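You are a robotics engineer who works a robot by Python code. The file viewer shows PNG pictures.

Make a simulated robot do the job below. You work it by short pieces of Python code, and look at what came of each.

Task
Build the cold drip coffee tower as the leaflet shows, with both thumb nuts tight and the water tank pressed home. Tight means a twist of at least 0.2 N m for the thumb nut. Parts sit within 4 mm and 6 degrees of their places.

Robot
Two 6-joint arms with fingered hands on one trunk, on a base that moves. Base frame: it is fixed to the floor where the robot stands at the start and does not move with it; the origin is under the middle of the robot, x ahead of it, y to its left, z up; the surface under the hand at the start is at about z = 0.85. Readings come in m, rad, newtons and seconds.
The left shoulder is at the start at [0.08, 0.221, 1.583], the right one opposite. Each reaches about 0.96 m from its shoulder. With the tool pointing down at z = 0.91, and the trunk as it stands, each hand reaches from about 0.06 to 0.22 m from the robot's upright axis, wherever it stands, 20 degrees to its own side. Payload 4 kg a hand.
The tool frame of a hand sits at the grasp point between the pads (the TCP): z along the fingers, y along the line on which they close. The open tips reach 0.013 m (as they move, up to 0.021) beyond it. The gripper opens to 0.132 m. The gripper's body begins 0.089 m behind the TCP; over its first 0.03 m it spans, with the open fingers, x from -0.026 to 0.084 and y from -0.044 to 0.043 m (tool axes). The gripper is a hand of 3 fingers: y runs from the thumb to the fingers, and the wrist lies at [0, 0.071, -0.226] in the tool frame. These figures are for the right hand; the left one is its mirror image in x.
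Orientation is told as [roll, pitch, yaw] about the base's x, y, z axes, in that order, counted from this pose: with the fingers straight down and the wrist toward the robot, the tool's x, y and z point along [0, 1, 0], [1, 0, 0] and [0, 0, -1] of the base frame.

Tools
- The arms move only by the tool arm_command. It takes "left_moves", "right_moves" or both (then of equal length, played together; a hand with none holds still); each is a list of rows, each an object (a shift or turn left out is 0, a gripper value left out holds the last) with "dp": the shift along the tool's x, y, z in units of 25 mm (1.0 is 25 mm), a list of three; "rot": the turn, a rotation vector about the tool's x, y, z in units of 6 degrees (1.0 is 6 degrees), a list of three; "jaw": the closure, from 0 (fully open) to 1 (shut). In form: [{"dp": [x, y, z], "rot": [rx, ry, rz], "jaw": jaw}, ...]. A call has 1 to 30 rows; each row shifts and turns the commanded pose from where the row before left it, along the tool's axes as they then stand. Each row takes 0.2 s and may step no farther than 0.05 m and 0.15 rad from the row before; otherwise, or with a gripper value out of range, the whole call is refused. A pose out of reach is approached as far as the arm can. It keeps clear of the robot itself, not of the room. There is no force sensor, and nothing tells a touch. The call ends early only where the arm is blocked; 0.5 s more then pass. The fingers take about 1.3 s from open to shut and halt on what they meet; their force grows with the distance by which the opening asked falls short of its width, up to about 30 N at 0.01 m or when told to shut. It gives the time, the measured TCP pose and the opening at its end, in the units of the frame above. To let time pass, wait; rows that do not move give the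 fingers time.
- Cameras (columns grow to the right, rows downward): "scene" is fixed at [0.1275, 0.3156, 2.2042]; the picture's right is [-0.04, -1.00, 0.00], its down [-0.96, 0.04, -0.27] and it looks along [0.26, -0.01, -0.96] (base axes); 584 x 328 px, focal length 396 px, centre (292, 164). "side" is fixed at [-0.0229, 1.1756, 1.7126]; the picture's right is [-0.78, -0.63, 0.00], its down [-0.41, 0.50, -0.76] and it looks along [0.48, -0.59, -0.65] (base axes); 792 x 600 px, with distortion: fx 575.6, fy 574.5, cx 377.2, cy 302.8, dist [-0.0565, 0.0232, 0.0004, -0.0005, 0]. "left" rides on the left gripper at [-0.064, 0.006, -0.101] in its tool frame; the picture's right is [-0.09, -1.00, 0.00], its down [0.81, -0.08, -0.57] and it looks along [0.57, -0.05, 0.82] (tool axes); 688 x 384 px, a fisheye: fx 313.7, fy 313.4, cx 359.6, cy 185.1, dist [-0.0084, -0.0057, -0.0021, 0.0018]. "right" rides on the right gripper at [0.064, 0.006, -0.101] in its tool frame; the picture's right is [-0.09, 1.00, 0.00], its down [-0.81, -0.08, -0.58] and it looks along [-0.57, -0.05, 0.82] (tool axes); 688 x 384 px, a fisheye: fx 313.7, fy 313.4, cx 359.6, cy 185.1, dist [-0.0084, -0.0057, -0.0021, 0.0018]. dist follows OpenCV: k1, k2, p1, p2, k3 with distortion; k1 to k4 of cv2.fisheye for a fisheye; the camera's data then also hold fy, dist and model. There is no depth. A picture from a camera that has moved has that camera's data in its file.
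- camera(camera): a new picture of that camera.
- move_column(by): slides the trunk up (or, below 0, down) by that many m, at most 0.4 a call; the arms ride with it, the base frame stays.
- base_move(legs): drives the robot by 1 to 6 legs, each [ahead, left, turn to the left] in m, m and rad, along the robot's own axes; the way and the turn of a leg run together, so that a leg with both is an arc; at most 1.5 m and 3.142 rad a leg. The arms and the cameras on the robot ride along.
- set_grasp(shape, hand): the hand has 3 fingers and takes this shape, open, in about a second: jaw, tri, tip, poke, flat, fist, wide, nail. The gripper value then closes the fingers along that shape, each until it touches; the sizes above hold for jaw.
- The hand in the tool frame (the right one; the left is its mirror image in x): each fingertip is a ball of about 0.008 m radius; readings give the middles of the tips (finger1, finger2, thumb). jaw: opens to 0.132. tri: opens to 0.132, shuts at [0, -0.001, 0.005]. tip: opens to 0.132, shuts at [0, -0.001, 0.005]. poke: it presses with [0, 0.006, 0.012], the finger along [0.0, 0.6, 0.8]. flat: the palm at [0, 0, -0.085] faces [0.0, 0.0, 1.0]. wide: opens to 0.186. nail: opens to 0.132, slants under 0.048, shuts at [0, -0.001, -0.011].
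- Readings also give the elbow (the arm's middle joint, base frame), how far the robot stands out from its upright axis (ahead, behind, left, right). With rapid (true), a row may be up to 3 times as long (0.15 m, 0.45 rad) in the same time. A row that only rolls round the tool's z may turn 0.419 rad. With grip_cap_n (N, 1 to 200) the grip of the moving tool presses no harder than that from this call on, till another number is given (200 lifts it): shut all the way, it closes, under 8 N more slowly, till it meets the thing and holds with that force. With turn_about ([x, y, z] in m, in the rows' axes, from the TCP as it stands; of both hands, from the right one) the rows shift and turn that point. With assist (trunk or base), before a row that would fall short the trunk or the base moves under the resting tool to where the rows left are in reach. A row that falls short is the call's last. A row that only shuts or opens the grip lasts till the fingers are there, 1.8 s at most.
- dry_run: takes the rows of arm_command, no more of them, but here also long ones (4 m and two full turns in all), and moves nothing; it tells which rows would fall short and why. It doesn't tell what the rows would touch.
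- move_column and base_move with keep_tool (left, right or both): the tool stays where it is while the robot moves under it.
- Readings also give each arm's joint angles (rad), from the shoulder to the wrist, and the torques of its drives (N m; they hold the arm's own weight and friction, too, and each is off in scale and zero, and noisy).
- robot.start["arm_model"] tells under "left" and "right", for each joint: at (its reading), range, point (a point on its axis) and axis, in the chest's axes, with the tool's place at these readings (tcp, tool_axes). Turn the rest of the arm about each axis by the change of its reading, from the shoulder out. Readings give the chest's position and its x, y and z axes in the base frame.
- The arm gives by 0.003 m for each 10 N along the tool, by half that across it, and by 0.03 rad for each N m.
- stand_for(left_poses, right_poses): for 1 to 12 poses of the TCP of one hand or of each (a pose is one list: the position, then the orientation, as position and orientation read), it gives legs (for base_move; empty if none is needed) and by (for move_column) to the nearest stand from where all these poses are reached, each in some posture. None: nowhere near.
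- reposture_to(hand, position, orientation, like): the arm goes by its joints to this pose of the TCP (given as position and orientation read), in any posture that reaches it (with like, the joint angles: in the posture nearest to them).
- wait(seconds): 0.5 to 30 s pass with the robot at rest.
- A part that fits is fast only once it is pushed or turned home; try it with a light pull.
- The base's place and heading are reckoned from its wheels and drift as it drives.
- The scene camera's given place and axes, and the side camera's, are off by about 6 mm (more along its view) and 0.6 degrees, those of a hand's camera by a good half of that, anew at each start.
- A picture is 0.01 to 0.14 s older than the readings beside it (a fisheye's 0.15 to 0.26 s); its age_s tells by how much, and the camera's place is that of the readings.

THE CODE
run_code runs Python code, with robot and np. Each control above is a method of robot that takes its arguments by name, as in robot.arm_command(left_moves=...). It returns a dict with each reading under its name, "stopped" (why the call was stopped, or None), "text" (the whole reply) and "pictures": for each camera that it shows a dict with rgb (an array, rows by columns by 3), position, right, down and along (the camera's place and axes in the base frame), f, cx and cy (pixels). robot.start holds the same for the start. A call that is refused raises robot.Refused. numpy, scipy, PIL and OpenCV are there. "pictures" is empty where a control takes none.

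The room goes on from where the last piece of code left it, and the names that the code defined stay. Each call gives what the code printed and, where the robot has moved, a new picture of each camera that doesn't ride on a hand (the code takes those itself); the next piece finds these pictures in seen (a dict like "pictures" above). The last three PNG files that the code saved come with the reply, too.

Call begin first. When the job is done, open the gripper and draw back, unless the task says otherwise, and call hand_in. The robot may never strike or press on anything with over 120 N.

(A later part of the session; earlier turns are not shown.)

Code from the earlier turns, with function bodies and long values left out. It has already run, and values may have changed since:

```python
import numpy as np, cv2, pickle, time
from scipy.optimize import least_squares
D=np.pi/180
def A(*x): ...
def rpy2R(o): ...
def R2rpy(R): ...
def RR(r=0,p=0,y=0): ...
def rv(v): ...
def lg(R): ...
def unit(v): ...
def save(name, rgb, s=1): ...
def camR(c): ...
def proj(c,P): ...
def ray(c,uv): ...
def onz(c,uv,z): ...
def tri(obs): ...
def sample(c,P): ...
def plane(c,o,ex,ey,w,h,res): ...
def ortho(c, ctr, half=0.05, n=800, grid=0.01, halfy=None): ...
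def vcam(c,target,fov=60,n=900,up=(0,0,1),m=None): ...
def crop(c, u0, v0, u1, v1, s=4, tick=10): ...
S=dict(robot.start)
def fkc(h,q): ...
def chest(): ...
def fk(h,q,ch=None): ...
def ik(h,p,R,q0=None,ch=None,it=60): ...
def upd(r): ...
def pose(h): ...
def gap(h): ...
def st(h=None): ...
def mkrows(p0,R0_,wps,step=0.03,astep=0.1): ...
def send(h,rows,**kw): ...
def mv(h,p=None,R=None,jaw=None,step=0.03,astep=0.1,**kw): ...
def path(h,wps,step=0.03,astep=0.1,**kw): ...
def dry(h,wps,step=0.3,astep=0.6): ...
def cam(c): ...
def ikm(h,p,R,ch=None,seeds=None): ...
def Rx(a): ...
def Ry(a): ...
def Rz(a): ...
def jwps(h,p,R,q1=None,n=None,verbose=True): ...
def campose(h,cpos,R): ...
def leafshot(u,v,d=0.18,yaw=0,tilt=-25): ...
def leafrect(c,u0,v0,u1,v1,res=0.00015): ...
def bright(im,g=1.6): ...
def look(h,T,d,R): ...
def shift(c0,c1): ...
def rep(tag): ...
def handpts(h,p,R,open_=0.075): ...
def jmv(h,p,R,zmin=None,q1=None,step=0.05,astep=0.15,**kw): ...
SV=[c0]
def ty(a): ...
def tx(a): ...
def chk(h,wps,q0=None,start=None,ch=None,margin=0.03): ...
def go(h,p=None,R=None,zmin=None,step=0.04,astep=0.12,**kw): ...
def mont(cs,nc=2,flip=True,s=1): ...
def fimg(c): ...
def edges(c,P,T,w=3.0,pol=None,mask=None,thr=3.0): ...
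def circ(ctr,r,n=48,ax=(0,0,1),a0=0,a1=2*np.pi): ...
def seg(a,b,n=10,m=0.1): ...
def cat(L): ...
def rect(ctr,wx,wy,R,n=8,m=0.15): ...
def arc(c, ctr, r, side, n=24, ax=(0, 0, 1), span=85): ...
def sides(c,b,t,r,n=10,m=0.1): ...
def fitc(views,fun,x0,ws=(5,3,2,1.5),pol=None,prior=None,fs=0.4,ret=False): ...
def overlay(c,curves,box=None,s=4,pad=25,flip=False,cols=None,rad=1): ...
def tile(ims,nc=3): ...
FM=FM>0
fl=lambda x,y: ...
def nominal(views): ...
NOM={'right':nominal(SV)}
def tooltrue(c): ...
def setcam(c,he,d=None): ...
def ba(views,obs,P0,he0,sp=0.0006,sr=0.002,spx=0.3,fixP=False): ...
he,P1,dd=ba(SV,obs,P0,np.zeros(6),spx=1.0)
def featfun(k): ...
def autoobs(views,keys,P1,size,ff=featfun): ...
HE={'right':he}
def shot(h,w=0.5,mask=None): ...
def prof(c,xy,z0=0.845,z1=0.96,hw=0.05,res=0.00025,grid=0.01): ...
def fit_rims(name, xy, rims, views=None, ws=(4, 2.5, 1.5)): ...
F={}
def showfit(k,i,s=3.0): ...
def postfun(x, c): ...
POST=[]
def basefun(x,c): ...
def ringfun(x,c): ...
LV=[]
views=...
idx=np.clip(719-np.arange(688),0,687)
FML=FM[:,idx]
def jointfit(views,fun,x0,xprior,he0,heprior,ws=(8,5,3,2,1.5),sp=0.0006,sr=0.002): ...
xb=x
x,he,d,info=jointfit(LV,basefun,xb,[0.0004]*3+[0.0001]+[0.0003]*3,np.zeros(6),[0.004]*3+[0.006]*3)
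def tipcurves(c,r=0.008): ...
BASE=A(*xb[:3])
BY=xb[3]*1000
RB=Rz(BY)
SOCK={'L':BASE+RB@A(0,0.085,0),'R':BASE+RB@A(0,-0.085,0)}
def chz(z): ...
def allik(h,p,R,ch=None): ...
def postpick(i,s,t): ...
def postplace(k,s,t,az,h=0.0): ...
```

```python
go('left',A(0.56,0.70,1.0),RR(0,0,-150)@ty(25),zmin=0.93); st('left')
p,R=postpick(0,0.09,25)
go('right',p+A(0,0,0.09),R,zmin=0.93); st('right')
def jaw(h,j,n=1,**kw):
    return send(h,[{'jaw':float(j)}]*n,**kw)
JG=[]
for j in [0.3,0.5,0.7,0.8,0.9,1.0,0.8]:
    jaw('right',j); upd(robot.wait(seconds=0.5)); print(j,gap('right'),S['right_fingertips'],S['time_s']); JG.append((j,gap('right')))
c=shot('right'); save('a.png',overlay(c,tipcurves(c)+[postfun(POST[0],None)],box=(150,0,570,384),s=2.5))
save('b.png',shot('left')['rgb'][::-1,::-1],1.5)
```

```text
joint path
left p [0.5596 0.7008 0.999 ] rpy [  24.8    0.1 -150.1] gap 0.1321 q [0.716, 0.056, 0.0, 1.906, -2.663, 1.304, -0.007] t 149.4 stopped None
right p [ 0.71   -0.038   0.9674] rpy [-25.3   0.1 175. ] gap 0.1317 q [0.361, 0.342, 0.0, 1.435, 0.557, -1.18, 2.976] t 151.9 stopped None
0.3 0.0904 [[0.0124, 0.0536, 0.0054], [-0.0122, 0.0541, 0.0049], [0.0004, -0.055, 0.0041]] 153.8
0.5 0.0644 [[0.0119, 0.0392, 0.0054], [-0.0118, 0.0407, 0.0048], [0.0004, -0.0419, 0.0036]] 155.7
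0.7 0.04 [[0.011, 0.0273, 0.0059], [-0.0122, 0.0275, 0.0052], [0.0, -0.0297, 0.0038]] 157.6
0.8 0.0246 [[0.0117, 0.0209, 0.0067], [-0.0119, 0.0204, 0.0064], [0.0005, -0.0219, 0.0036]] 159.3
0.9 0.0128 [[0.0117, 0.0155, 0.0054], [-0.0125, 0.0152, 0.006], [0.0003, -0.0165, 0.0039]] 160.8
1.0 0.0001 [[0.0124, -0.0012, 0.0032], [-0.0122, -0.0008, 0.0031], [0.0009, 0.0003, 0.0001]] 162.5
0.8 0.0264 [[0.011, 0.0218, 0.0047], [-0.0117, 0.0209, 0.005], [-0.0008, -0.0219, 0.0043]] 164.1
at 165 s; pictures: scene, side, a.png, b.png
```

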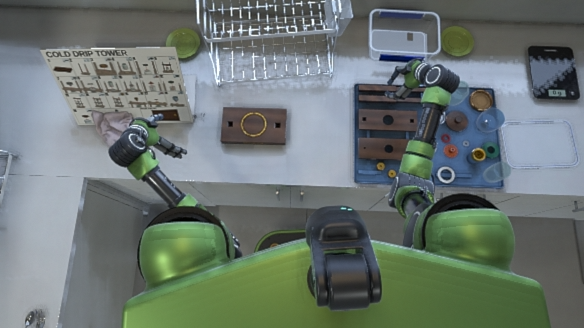

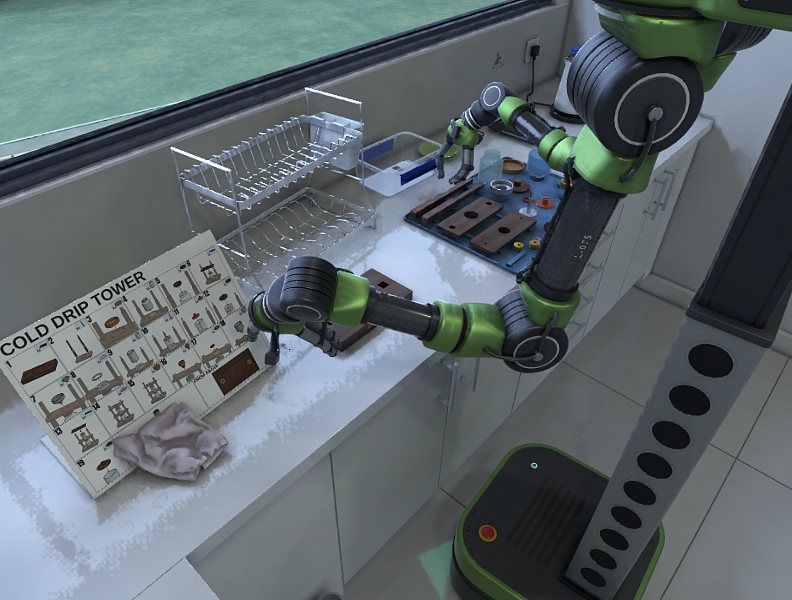

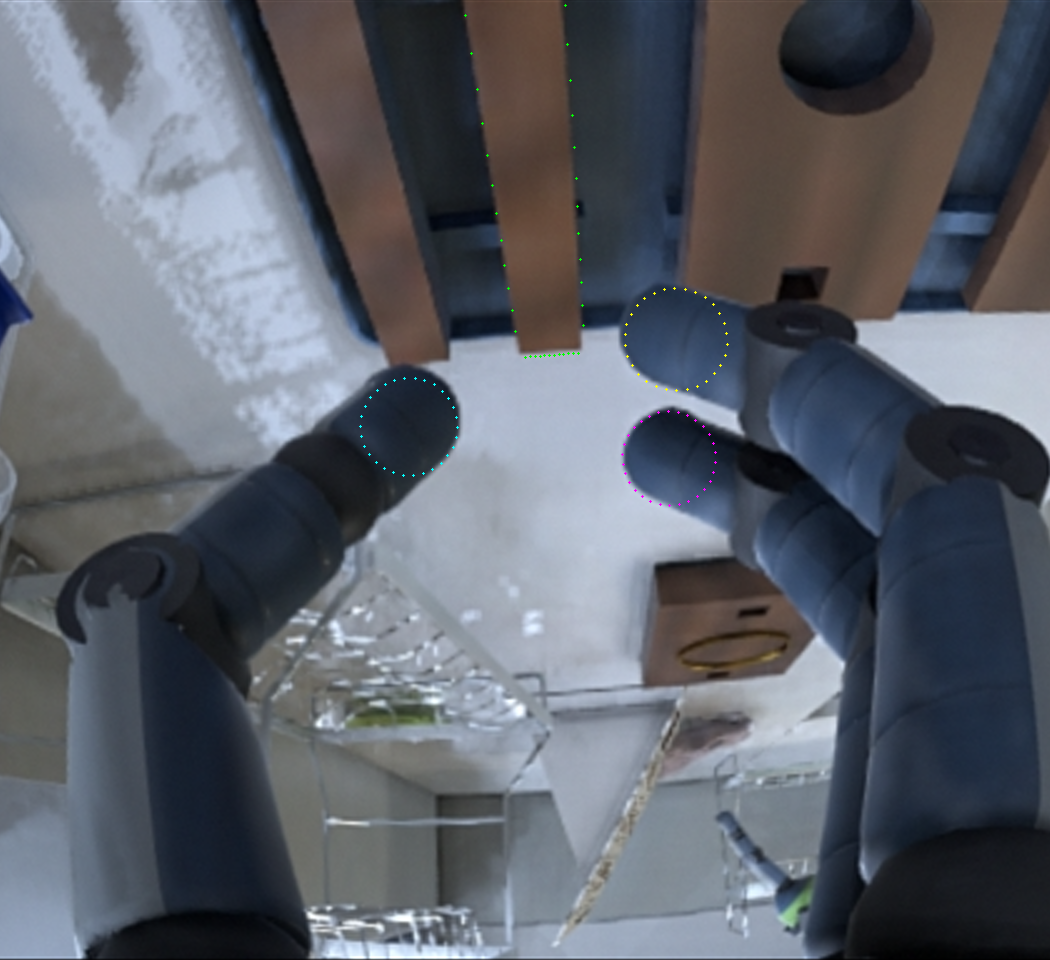

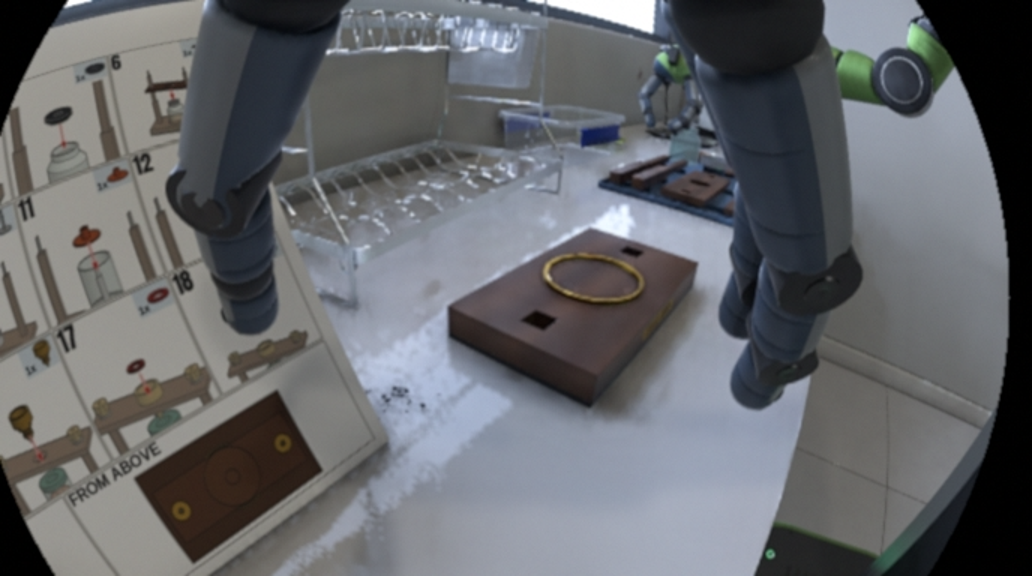

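```python
def toolcam(c):
    p,R=c['Tb']; d=dict(c); d['position']=R.T@(c['position']-p); d['right'],d['down'],d['along']=(R.T@camR(c)).T; return d
def fingerview(c,x=0.0,res=0.0002):
    t=toolcam(c); im=plane(t,A(x,-0.09,-0.07),[0,1,0],[0,0,1],0.18,0.10,res).copy()
    for y in np.arange(-80,90,10):
        u=int((y+90)/1000/res); cv2.putText(im,str(y),(u-10,10),0,0.35,(255,255,0),1)
        for z in np.arange(-60,30,10):
            v=int((z+70)/1000/res); cv2.drawMarker(im,(u,v),(255,255,0),cv2.MARKER_CROSS,4,1); cv2.putText(im,str(z),(0,v+4),0,0.35,(255,255,0),1)
    return im
save('a.png',np.vstack([fingerview(c,0),fingerview(c,0.012)]))
print(np.abs(seen['scene']['rgb'][40:100,40:110].astype(int)-robot.start['pictures']['scene']['rgb'][40:100,40:110]).mean())
```

```text
3.195079365079365
at 165 s; pictures: a.png
```

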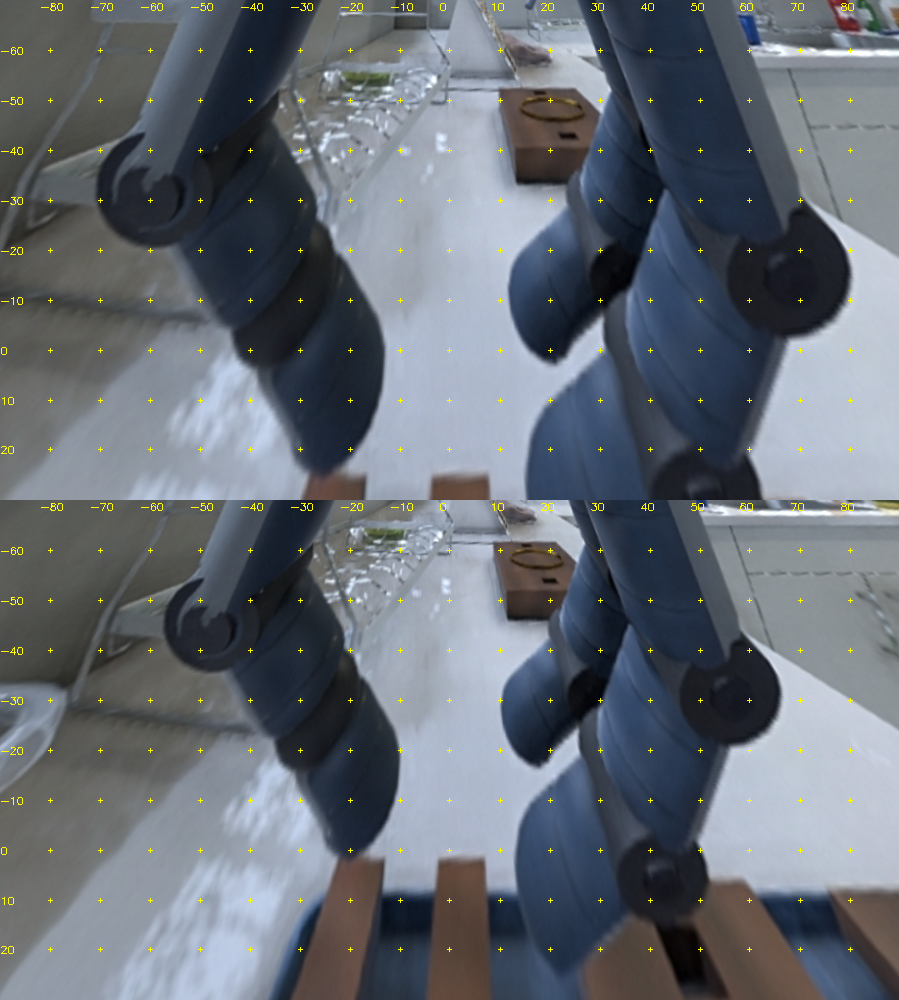

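```python
for cz in [1.48,1.42]:
  for t in [15,20]:
    for i in (0,1):
        p,R=postpick(i,0.16,t); q,e=ik('right',p,R,[0.3,0.35,0,1.2,0.5,-0.9,2.8],chz(cz)); q2,e2=ik('right',p+A(0,0,0.08),R,q,chz(cz)); print(cz,'t',t,'pick',i,q,round(e,4),q2[4:],round(e2,4))
    for k in 'LR':
        for hh in (0.03,-0.02):
            p,R=postplace(k,0.16,t,0,hh); q,e=ik('right',p,R,[-0.9,0.3,0,1.2,-0.5,-0.5,2.5],chz(cz)); print('   place',k,hh,q,round(e,4),fk('right',q,chz(cz))[2][3])
```

```text
1.48 t 15 pick 0 [ 0.4146  0.3904  0.      1.1306  0.5063 -0.9534  2.7313] 0.0001 [ 0.4448 -1.1654  2.8562] 0.0
1.48 t 15 pick 1 [ 0.3918  0.536   0.      0.897   0.5282 -0.8668  2.6988] 0.0 [ 0.4471 -1.0939  2.8434] 0.0
   place L 0.03 [-1.022   0.3028  0.      1.3661 -0.9036 -0.4839  2.6662] 0.0 [0.2306 0.1761 1.1338]
   place L -0.02 [-1.0221  0.3159  0.      1.2015 -1.1793 -0.4066  2.971 ] 0.0001 [0.2329 0.18   1.1358]
   place R 0.03 [-0.7986 -0.084   0.      1.8409 -0.3918 -0.4181  2.1355] 0.0 [0.1582 0.0541 1.1034]
   place R -0.02 [-0.7988 -0.0845  0.      1.696  -0.5761 -0.2889  2.3314] 0.0 [0.158  0.054  1.1034]
1.48 t 20 pick 0 [ 0.4492  0.4161  0.      1.0732  0.6101 -0.9728  2.6891] 0.0 [ 0.5383 -1.1772  2.839 ] 0.0
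1.48 t 20 pick 1 [ 0.4242  0.5689  0.      0.8232  0.642  -0.8807  2.6408] 0.0 [ 0.5438 -1.1031  2.8191] 0.0
   place L 0.03 [-1.0111  0.3116  0.      1.409  -0.7068 -0.5468  2.5301] 0.0 [0.2335 0.1778 1.1351]
   place L -0.02 [-1.0112  0.3165  0.      1.2564 -0.9047 -0.444   2.7546] 0.0 [0.2344 0.1793 1.1359]
   place R 0.03 [-0.7854 -0.0683  0.      1.8807 -0.2562 -0.5246  2.0596] 0.0 [0.1624 0.0582 1.1036]
   place R -0.02 [-0.7856 -0.0762  0.      1.7432 -0.3448 -0.3856  2.158 ] 0.0 [0.1603 0.0561 1.1035]
1.42 t 15 pick 0 [ 0.4146  0.3779  0.      1.3245  0.4562 -1.1143  2.829 ] 0.0 [ 0.4212 -1.3129  2.9283] 0.0
1.42 t 15 pick 1 [ 0.3918  0.5034  0.      1.1273  0.4614 -1.041   2.8138] 0.0 [ 0.4177 -1.2434  2.9183] 0.0
   place L 0.03 [-1.0218  0.3152  0.      1.5233 -0.7007 -0.6024  2.4299] 0.0 [0.2328 0.1797 1.0757]
   place L -0.02 [-1.0219  0.3029  0.      1.395  -0.8619 -0.5023  2.6188] 0.0 [0.2306 0.1761 1.0738]
   place R 0.03 [-0.7984 -0.0576  0.      1.9906 -0.2844 -0.5844  2.0135] 0.0 [0.1651 0.0613 1.0437]
   place R -0.02 [-0.7986 -0.0816  0.      1.8676 -0.3683 -0.4451  2.1095] 0.0 [0.1588 0.0548 1.0435]
1.42 t 20 pick 0 [ 0.4491  0.3972  0.      1.2777  0.5515 -1.1281  2.8064] 0.0 [ 0.5108 -1.3189  2.9254] 0.0
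1.42 t 20 pick 1 [ 0.4241  0.5256  0.      1.0735  0.5608 -1.0517  2.783 ] 0.0 [ 0.5086 -1.2477  2.91  ] 0.0
   place L 0.03 [-1.0109  0.3321  0.      1.5551 -0.5657 -0.6811  2.358 ] 0.0 [0.2373 0.1838 1.0783]
   place L -0.02 [-1.011   0.3131  0.      1.4359 -0.6776 -0.5686  2.4957] 0.0 [0.2338 0.1783 1.0754]
   place R 0.03 [-0.7852 -0.033   0.      2.0223 -0.1987 -0.6969  1.9898] 0.0 [0.1718 0.0677 1.0443]
   place R -0.02 [-0.7854 -0.0644  0.      1.906  -0.244  -0.5529  2.0455] 0.0 [0.1634 0.0593 1.0436]
at 165 s; pictures: none, as the robot has not moved
```

```python
lib4=r'''
CUR={}
def upd(r):
    for k,v in r.items():
        if k not in ('pictures',): S[k]=v
    return r
def rawpose(h): return np.array(S[h+'_position'],float), rpy2R(np.array(S[h+'_orientation'],float))
def pose(h):
    p,R=rawpose(h)
    if h in CUR:
        (p0,R0_),(pb,Rb)=CUR[h]
        if np.linalg.norm(p-p0)<0.00025 and np.linalg.norm(lg(R@R0_.T))<0.0016: return pb.copy(),Rb.copy()
    return p,R
def believe(c): CUR[c['h']]=((c['tp'],c['tR']),c['Tb'])
def loc(c,fun,ws=(3,2,1.5),sp=0.0006,sr=0.002,quiet=True):
    he=HE[c['h']]; d=np.zeros(6); pr=np.array([sp]*3+[sr]*3)
    setcam(c,he,d); P,T=fun(c)
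    for w in ws:
        setcam(c,he,d); E,n,wt=edges(c,P,T,w=w)
        for it in range(6):
            def f(d): setcam(c,he,d); return ((proj(c,P)-E)*n).sum(1)
            r=f(d); J=np.stack([(f(d+np.eye(6)[k]*1e-5)-r)/1e-5 for k in range(6)],1)
            W=wt**2/(1+(r/max(0.4,w/4))**2)/0.6**2
            d=d-np.linalg.solve(J.T@(W[:,None]*J)+np.diag(1/pr**2),J.T@(W*r)+d/pr**2)
    r=f(d)[wt>0]; c['d']=d
    info=(round(float(np.median(np.abs(r))),2) if len(r) else 9,int((np.abs(r)<0.7).sum()),len(wt))
    if not quiet: print('loc',c['h'],np.round(d*1000,1),info)
    return info
def see(h,fun=None,mask='auto',w=0.5,quiet=True,**kw):
    c=shot(h,w)
    c['mask']=fmask(c) if isinstance(mask,str) else mask
    if fun is not None: c['info']=loc(c,fun,quiet=quiet,**kw)
    believe(c); return c
def fmask(c):
    # rough capsules for the three fingers
    t=toolcam(c); m=np.zeros((384,688),np.uint8)
    for k,tp in enumerate(c['tips']):
        s=1 if k<2 else -1; o=abs(tp[1]); f=np.clip((0.075-o)/0.054,0,1.3)
        if k<2: ch=[tp,A(tp[0],o+0.004+0.012*f,tp[2]-0.023+0.005*f),A(tp[0],0.068-0.02*f,-0.045),A(tp[0],0.034,-0.09)]
        else: ch=[tp,A(tp[0],-(o+0.001+0.010*f),tp[2]-0.020+0.003*f),A(tp[0],-(0.068-0.019*f),-0.045),A(tp[0],-0.03,-0.09)]
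        for j,(a,b) in enumerate(zip(ch[:-1],ch[1:])):
            for u in np.linspace(0,1,8):
                P=a+(b-a)*u; r=0.0098+0.0015*(j+u)
                cv2.fillConvexPoly(m,np.round(proj(t,circ(P,r,16,ax=P-t['position'])[0])).astype(np.int32),1)
    return m>0
def err(h,p,R):
    p0,R0_=pose(h); return (np.asarray(p)-p0)*1000, lg(R@R0_.T)/D
def gj(g): return float(np.clip(1-g/0.132,0,1))
'''
open('lib4.py','w').write(lib4); exec(lib4)
TRAY={'postA':lambda c:postfun(POST[0],c),'postB':lambda c:postfun(POST[1],c),
 'ms':lambda c:cat([rect(P1['msC'],0.0762,0.21,Rz(-4.63),n=14,m=0.05),circ(P1['msC'],0.0196,24),rect(P1['msL'],0.0141,0.0141,Rz(-4.63),n=4),rect(P1['msR'],0.0141,0.0141,Rz(-4.63),n=4)]),
 'ts':lambda c:cat([rect(P1['tsC'],0.0762,0.21,Rz(-4.63),n=14,m=0.05),circ(P1['tsC'],0.0155,24),circ(P1['tsL'],0.003,10),circ(P1['tsR'],0.003,10)])}
for k in ['funnel','valve','filter','orange','lid','black','green','white','red','w1','w2','nut1','nut2']:
    TRAY[k]=(lambda k:(lambda c:F[k][1](F[k][0],c)))(k)
def trayfun(c): return cat([f(c) for f in TRAY.values()])
p,R=postpick(0,0.16,18)
go('right',p+A(0,0,0.035),R,jaw=gj(0.021))
c=see('right',trayfun,quiet=False); print(err('right',p+A(0,0,0.035),R),gap('right'))
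im=overlay(c,[trayfun(c)],box=(0,0,688,384),s=2); mm=cv2.resize(c['mask'].astype(np.uint8),(1376,768)); im[cv2.morphologyEx(mm,cv2.MORPH_GRADIENT,np.ones((3,3)))>0]=(255,0,0); save('a.png',im)
```

```text
loc right [ 0.7 -0.1 -0.4  2.9 -1.8 -1.5] (0.28, 351, 1660)
(array([1.2075, 0.0311, 0.3523]), array([0.1014, 0.1504, 0.0774])) 0.0199
at 167 s; pictures: scene, side, a.png
```

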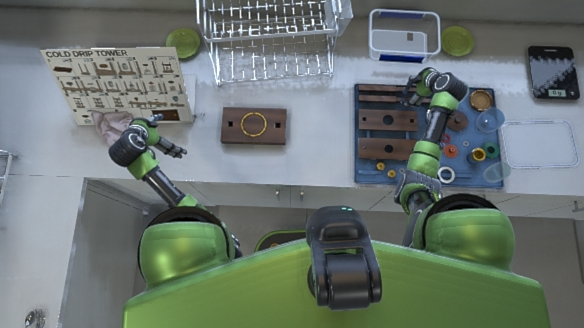

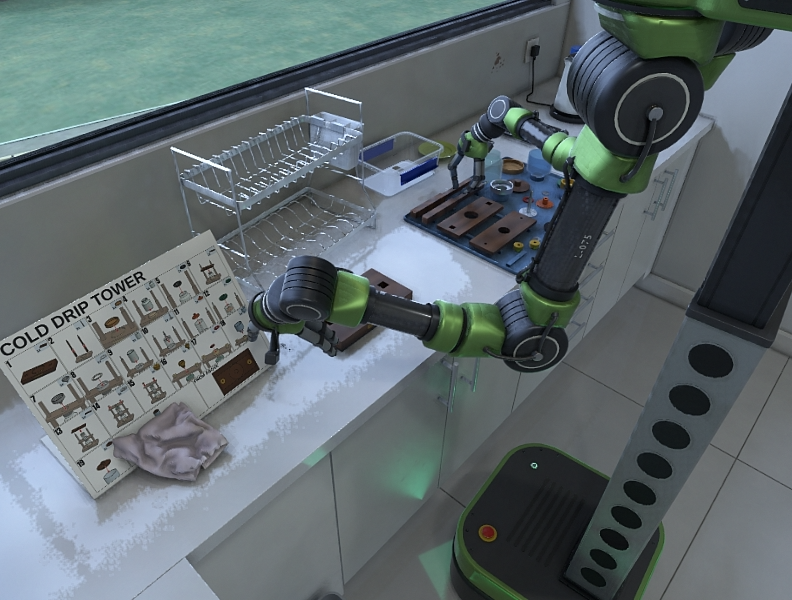

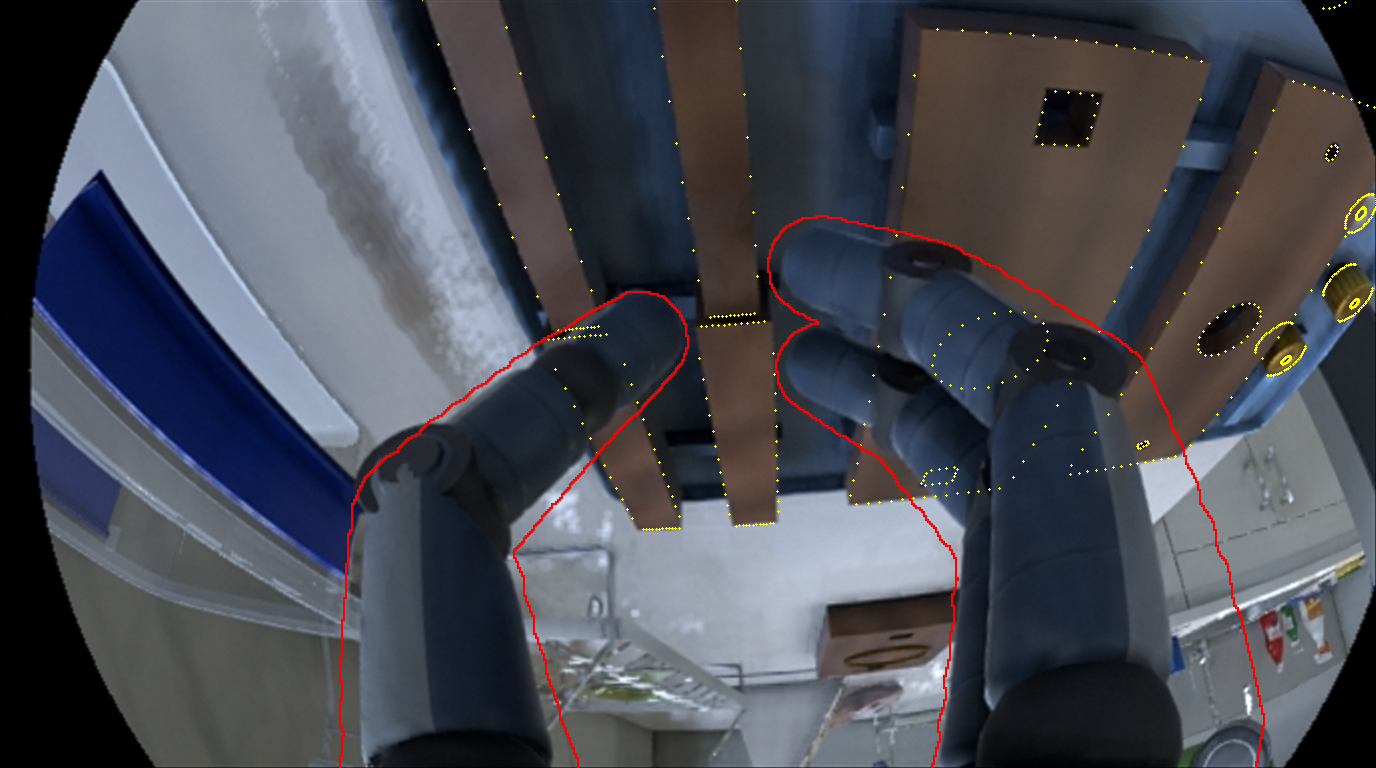

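```python
def tq(h,n=6):
    T=[]
    for i in range(n):
        upd(robot.wait(seconds=0.5)); T.append(S[h+'_joint torques'])
    return np.mean(T,0)
p,R=postpick(0,0.16,18)
go('right',p,R,step=0.008)
c=see('right',trayfun,quiet=False); print(err('right',p,R),gap('right'),S['right_fingertips'])
save('a.png',overlay(c,[trayfun(c)],box=(180,0,560,300),s=3))
```

```text
loc right [-0.3  0.  -0.1  2.7 -1.4 -1.2] (0.3, 226, 1660)
(array([-0.2944, -0.3112, -0.0711]), array([0.1033, 0.0922, 0.0837])) 0.0199 [[0.0124, 0.0175, 0.0049], [-0.0115, 0.018, 0.0046], [-0.0004, -0.0193, 0.0041]]
at 169 s; pictures: scene, side, a.png
```

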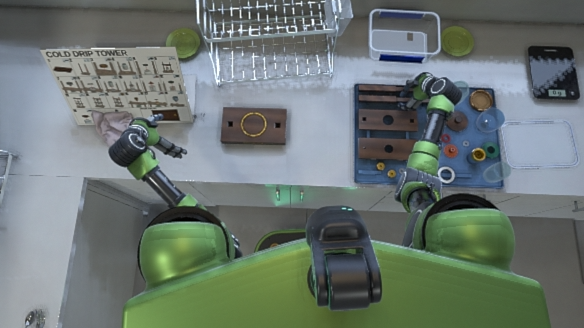

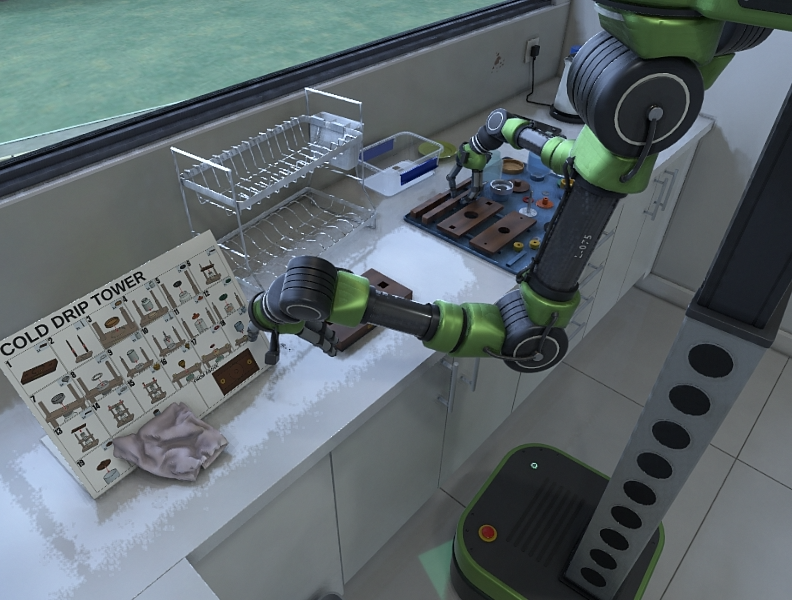

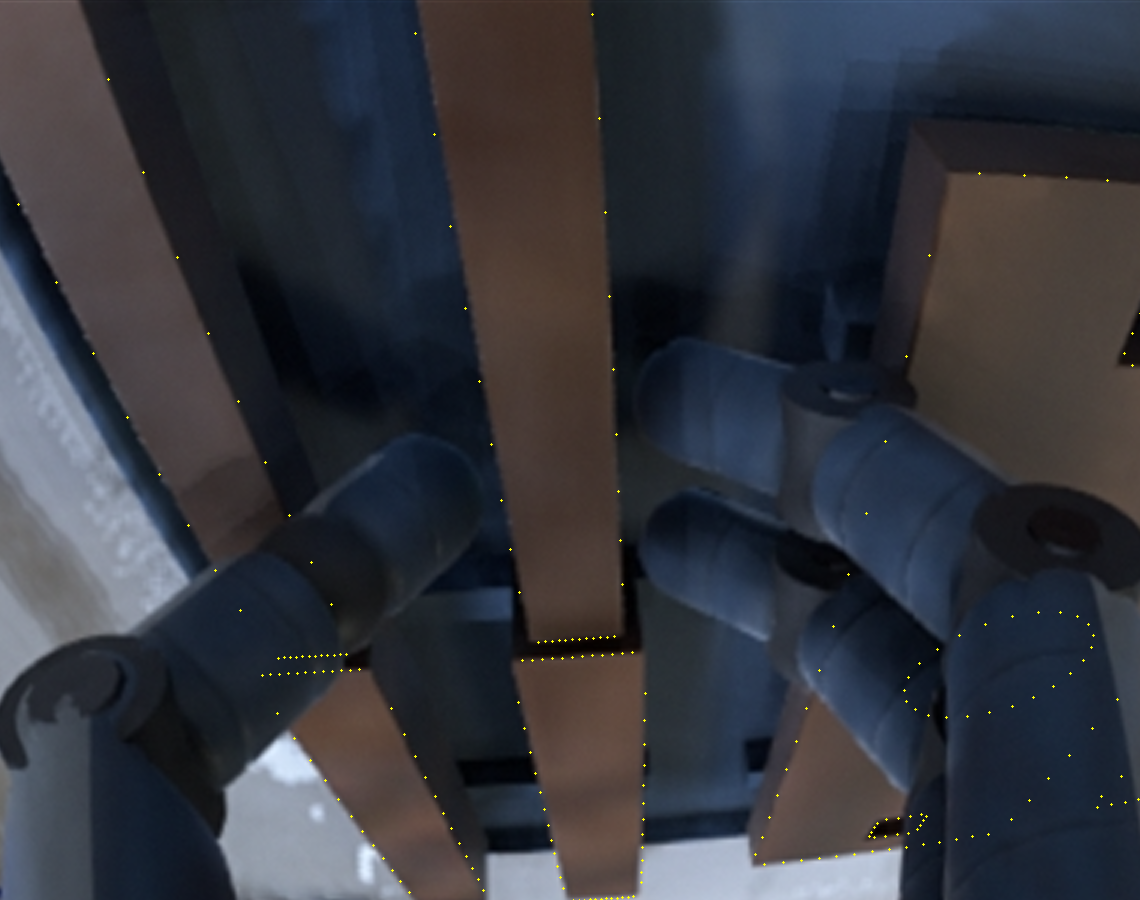

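```python
jaw('right',1.0); upd(robot.wait(seconds=0.5)); print(gap('right'),S['right_fingertips'])
c1=see('right')
p,R=pose('right'); go('right',p+A(0,0,0.06),R,step=0.012)
c2=see('right'); print(gap('right'),S['right_fingertips']); st('right')
del TRAY['postA']
# post model in its own frame: z up from the foot, x = face toward the camera
def postedges(o,Rp,top=False):
    L=[]
    for sy in (1,-1):
        L.append(seg(o+Rp@A(0.0101,sy*0.0101,0),o+Rp@A(0.0101,sy*0.0101,0.133),14,0.05))
        L.append(seg(o+Rp@A(0.0071,sy*0.0071,0.133),o+Rp@A(0.0071,sy*0.0071,0.215),12,0.08))
    for z in (0,0.133): L.append(seg(o+Rp@A(0.0101,-0.0101,z),o+Rp@A(0.0101,0.0101,z),8,0.15))
    return cat(L)
def postintool(i,p,R):
    x=POST[i]; Rp=Rz(x[3]*1000); o=A(x[0],x[1],x[2]-0.0101)
    Rw=Rp@np.array([[0,0,1.],[-1,0,0],[0,-1,0]]).T   # columns: x=up, y, z=-y
    Rw=np.stack([A(0,0,1),np.cross(Rp@A(0,-1,0),A(0,0,1)),Rp@A(0,-1,0)],1)
    return R.T@(o-p),R.T@Rw
G0=postintool(0,*c['Tb']); print(G0)
def inhand(c,G,fun,prior,ws=(5,3,2,1.5),piv=A(0,0,0.005)):
    t=toolcam(c)
    def ap(x): dR=rv(x[3:6]); return piv+x[:3]+dR@(G[0]-piv),dR@G[1]
    x,info=fitc([t],lambda x,cc:fun(*ap(x),cc),np.zeros(6),ws=ws,prior=prior)
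    print('inhand',np.round(x[:3]*1000,2),np.round(x[3:]/D,2),info)
    return ap(x)
pe=lambda o,Rp,cc=None:postedges(o,Rp)
for cc in (c1,c2): G=inhand(cc,G0,pe,[0.002,0.002,0.002,0.03,0.03,0.03])
save('a.png',tile([overlay(toolcam(cc),[pe(*G)],box=(260,0,470,320),s=3) for cc in (c1,c2)],2))
```

```text
0.01 [[0.0119, 0.0112, 0.0049], [-0.0118, 0.012, 0.0052], [0.0004, -0.013, 0.0033]]
0.01 [[0.0119, 0.0112, 0.0049], [-0.0118, 0.012, 0.0052], [0.0004, -0.013, 0.0033]]
right p [ 0.7036 -0.1054  0.9346] rpy [-17.8  -0.  175.4] gap 0.01 q [0.436, 0.377, 0.0, 1.319, 0.511, -1.126, 2.817] t 173.1 stopped None
(array([-0.1519,  0.0005,  0.0536]), array([[-0.3074,  0.0009,  0.9516],
       [-0.0018,  1.    , -0.0015],
       [-0.9516, -0.0021, -0.3074]]))
inhand [ 0.46  0.35 -0.95] [ 5.25  0.1  -0.31] (0.2, 53, 68)
inhand [-1.87  0.1   1.8 ] [ 5.83  0.48 -0.43] (0.2, 50, 68)
at 173 s; pictures: scene, side, a.png
```

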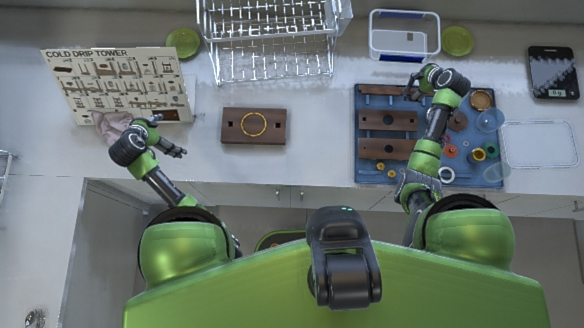

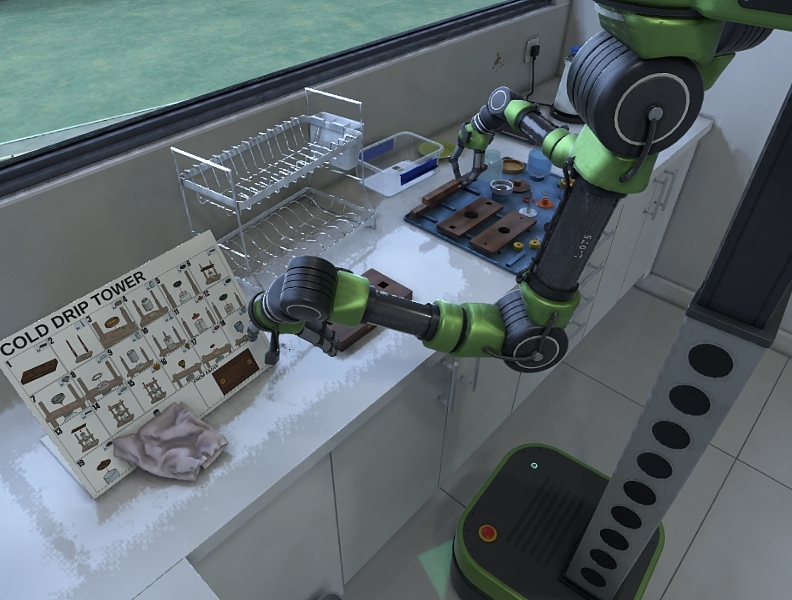

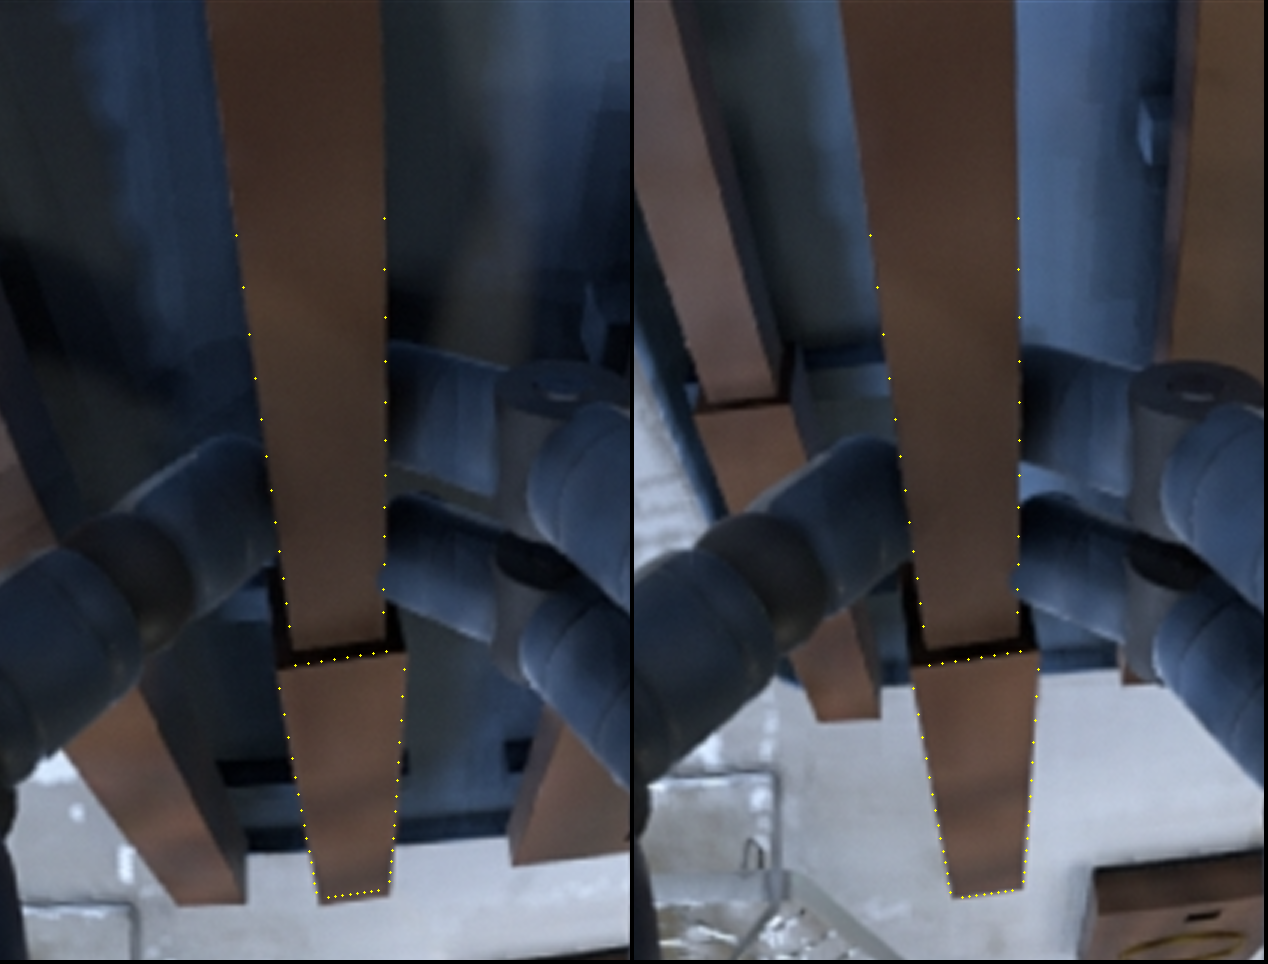

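```python
def placepose(G,o,Rw):
    R=Rw@G[1].T; return np.asarray(o)-R@G[0],R
def sweep(h,wps,pts):
    p,R=pose(h); out=[]
    for w in wps:
        p1=p if w[0] is None else np.asarray(w[0],float); R1=R if w[1] is None else w[1]
        dr=lg(R.T@R1); n=max(1,int(np.linalg.norm(p1-p)/0.02)+1,int(np.linalg.norm(dr)/0.1)+1)
        for s in np.arange(1,n+1)/n: out.append(p+(p1-p)*s+np.asarray(pts)@(R@rv(dr*s)).T)
        p,R=p1,R1
    return np.array(out)
RPOST=RB@Rz(180)
G=(G0[0],G0[1])
G=inhand(c2,G0,pe,[0.001,0.001,0.001,0.03,0.01,0.01])
pL,RL=placepose(G,SOCK['L']+A(0,0,0.03),RPOST)
p,R=pose('right')
wps=[(A(0.66,-0.08,1.0),R@rv(lg(R.T@RL)*0.1)),(A(0.62,0.05,1.08),R@rv(lg(R.T@RL)*0.5)),(A(0.62,0.30,1.11),RL),(pL+A(0,0,0.03),RL),(pL,RL)]
print(chk('right',wps)); sw=sweep('right',wps,[G[0],G[0]+G[1][:,2]*0.3,[0,0.071,-0.226]])
print(sw[::3].round(3).reshape(-1,9))
print(dry('right',wps,0.05,0.15))
```

```text
inhand [-1.73  0.11  1.64] [ 5.78  0.5  -0.41] (0.2, 50, 68)
(np.True_, array([-1.048 ,  0.3614,  0.    ,  1.3291, -0.9148, -0.6248,  2.715 ]))
[[ 0.708  0.062  0.937  0.683 -0.237  0.947  0.616 -0.159  1.163]
 [ 0.671  0.077  0.963  0.666 -0.222  0.997  0.58  -0.133  1.201]
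 [ 0.637  0.105  0.97   0.664 -0.184  1.048  0.544 -0.08   1.227]
 [ 0.609  0.133  0.967  0.664 -0.13   1.101  0.506 -0.019  1.241]
 [ 0.588  0.155  0.966  0.659 -0.069  1.152  0.468  0.036  1.249]
 [ 0.583  0.184  0.957  0.657  0.004  1.185  0.442  0.092  1.241]
 [ 0.588  0.216  0.947  0.654  0.083  1.208  0.425  0.147  1.226]
 [ 0.598  0.246  0.942  0.647  0.164  1.227  0.411  0.197  1.209]
 [ 0.613  0.277  0.943  0.635  0.245  1.24   0.401  0.241  1.193]
 [ 0.626  0.317  0.946  0.626  0.317  1.246  0.398  0.287  1.182]
 [ 0.629  0.374  0.945  0.629  0.374  1.245  0.4    0.343  1.181]
 [ 0.631  0.43   0.943  0.631  0.43   1.243  0.403  0.4    1.179]
 [ 0.634  0.487  0.941  0.634  0.487  1.241  0.406  0.456  1.177]
 [ 0.636  0.525  0.925  0.636  0.525  1.225  0.408  0.494  1.161]]
every row is in reach
right fingertips at the last pose, as now bent (base frame): [[0.636, 0.512, 1.087], [0.629, 0.513, 1.064], [0.635, 0.537, 1.076]]
at 173 s; pictures: scene, side
```

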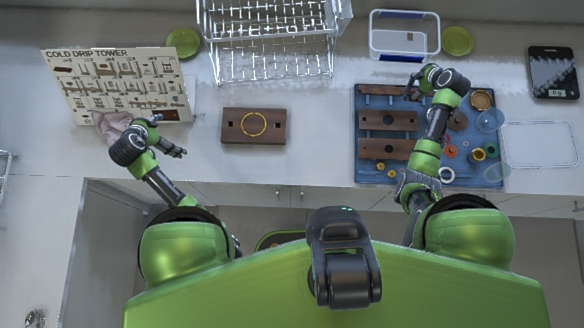

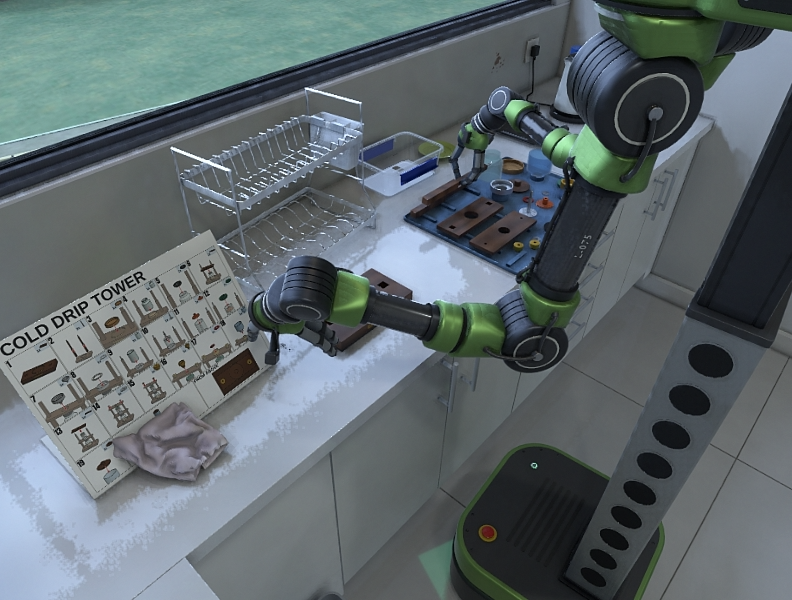

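```python
p,R=pose('right')
r=path('right',[(p+A(0,0,0.025),R)]+wps,0.025,0.08); st('right')
TOWER={'base':lambda c:basefun(xb,c)}
def towerfun(c): return cat([f(c) for f in TOWER.values()])
cr=see('right',towerfun,w=1.0,quiet=False); cl=see('left',towerfun,quiet=False)
G=inhand(cr,G,pe,[0.001,0.001,0.001,0.03,0.01,0.01])
def held(G,h='right'):
    p,R=pose(h); return p+R@G[0],R@G[1]
def box_sil(c,o,Rp,w,z0,z1,n=12,ends=True):
    # visible vertical edges (and bottom edges) of a square prism
    cl_=Rp.T@(c['position']-o); L=[]; h=w/2
    for sx,sy in [(1,1),(-1,1),(-1,-1),(1,-1)]:
        if sx*cl_[0]>h or sy*cl_[1]>h:
            if not(sx*cl_[0]>h and sy*cl_[1]>h): L.append(seg(o+Rp@A(sx*h,sy*h,z0),o+Rp@A(sx*h,sy*h,z1),n,0.05))
            else: L.append(seg(o+Rp@A(sx*h,sy*h,z0),o+Rp@A(sx*h,sy*h,z1),n,0.05))
    return cat(L)
def postvis(c,o,Rp,zmin=0):
    return cat([box_sil(c,o,Rp,0.0202,zmin,0.133),box_sil(c,o,Rp,0.0142,0.135,0.272),rect(o,0.0202,0.0202,Rp,n=5)])
o,Rp=held(G); print(o-SOCK['L'],lg(Rp@RPOST.T)/D)
save('a.png',overlay(cl,[towerfun(cl),postvis(cl,o,Rp)],box=(180,80,520,384),s=3.5,flip=True))
save('b.png',overlay(cr,[towerfun(cr),pe(o,Rp)],box=(180,100,560,384),s=3))
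```

```text
right p [0.6295 0.5259 1.0778] rpy [ 71.5  -1.2 -99.5] gap 0.01 q [-1.054, 0.346, 0.0, 1.368, -0.897, -0.639, 2.693] t 182.8 stopped None
loc right [ 0.3 -0.6  0.  -1.3 -0.8 -0.3] (0.24, 38, 128)
loc left [ 0.  -0.1  0.4 -0.3 -0.8  0.1] (0.3, 95, 128)
inhand [-0.57 -2.01  1.13] [-7.55 -0.87 -0.17] (0.17, 49, 68)
[-0.0038 -0.0057  0.0326] [-2.2363  1.2174 -6.9197]
at 184 s; pictures: scene, side, a.png, b.png
```

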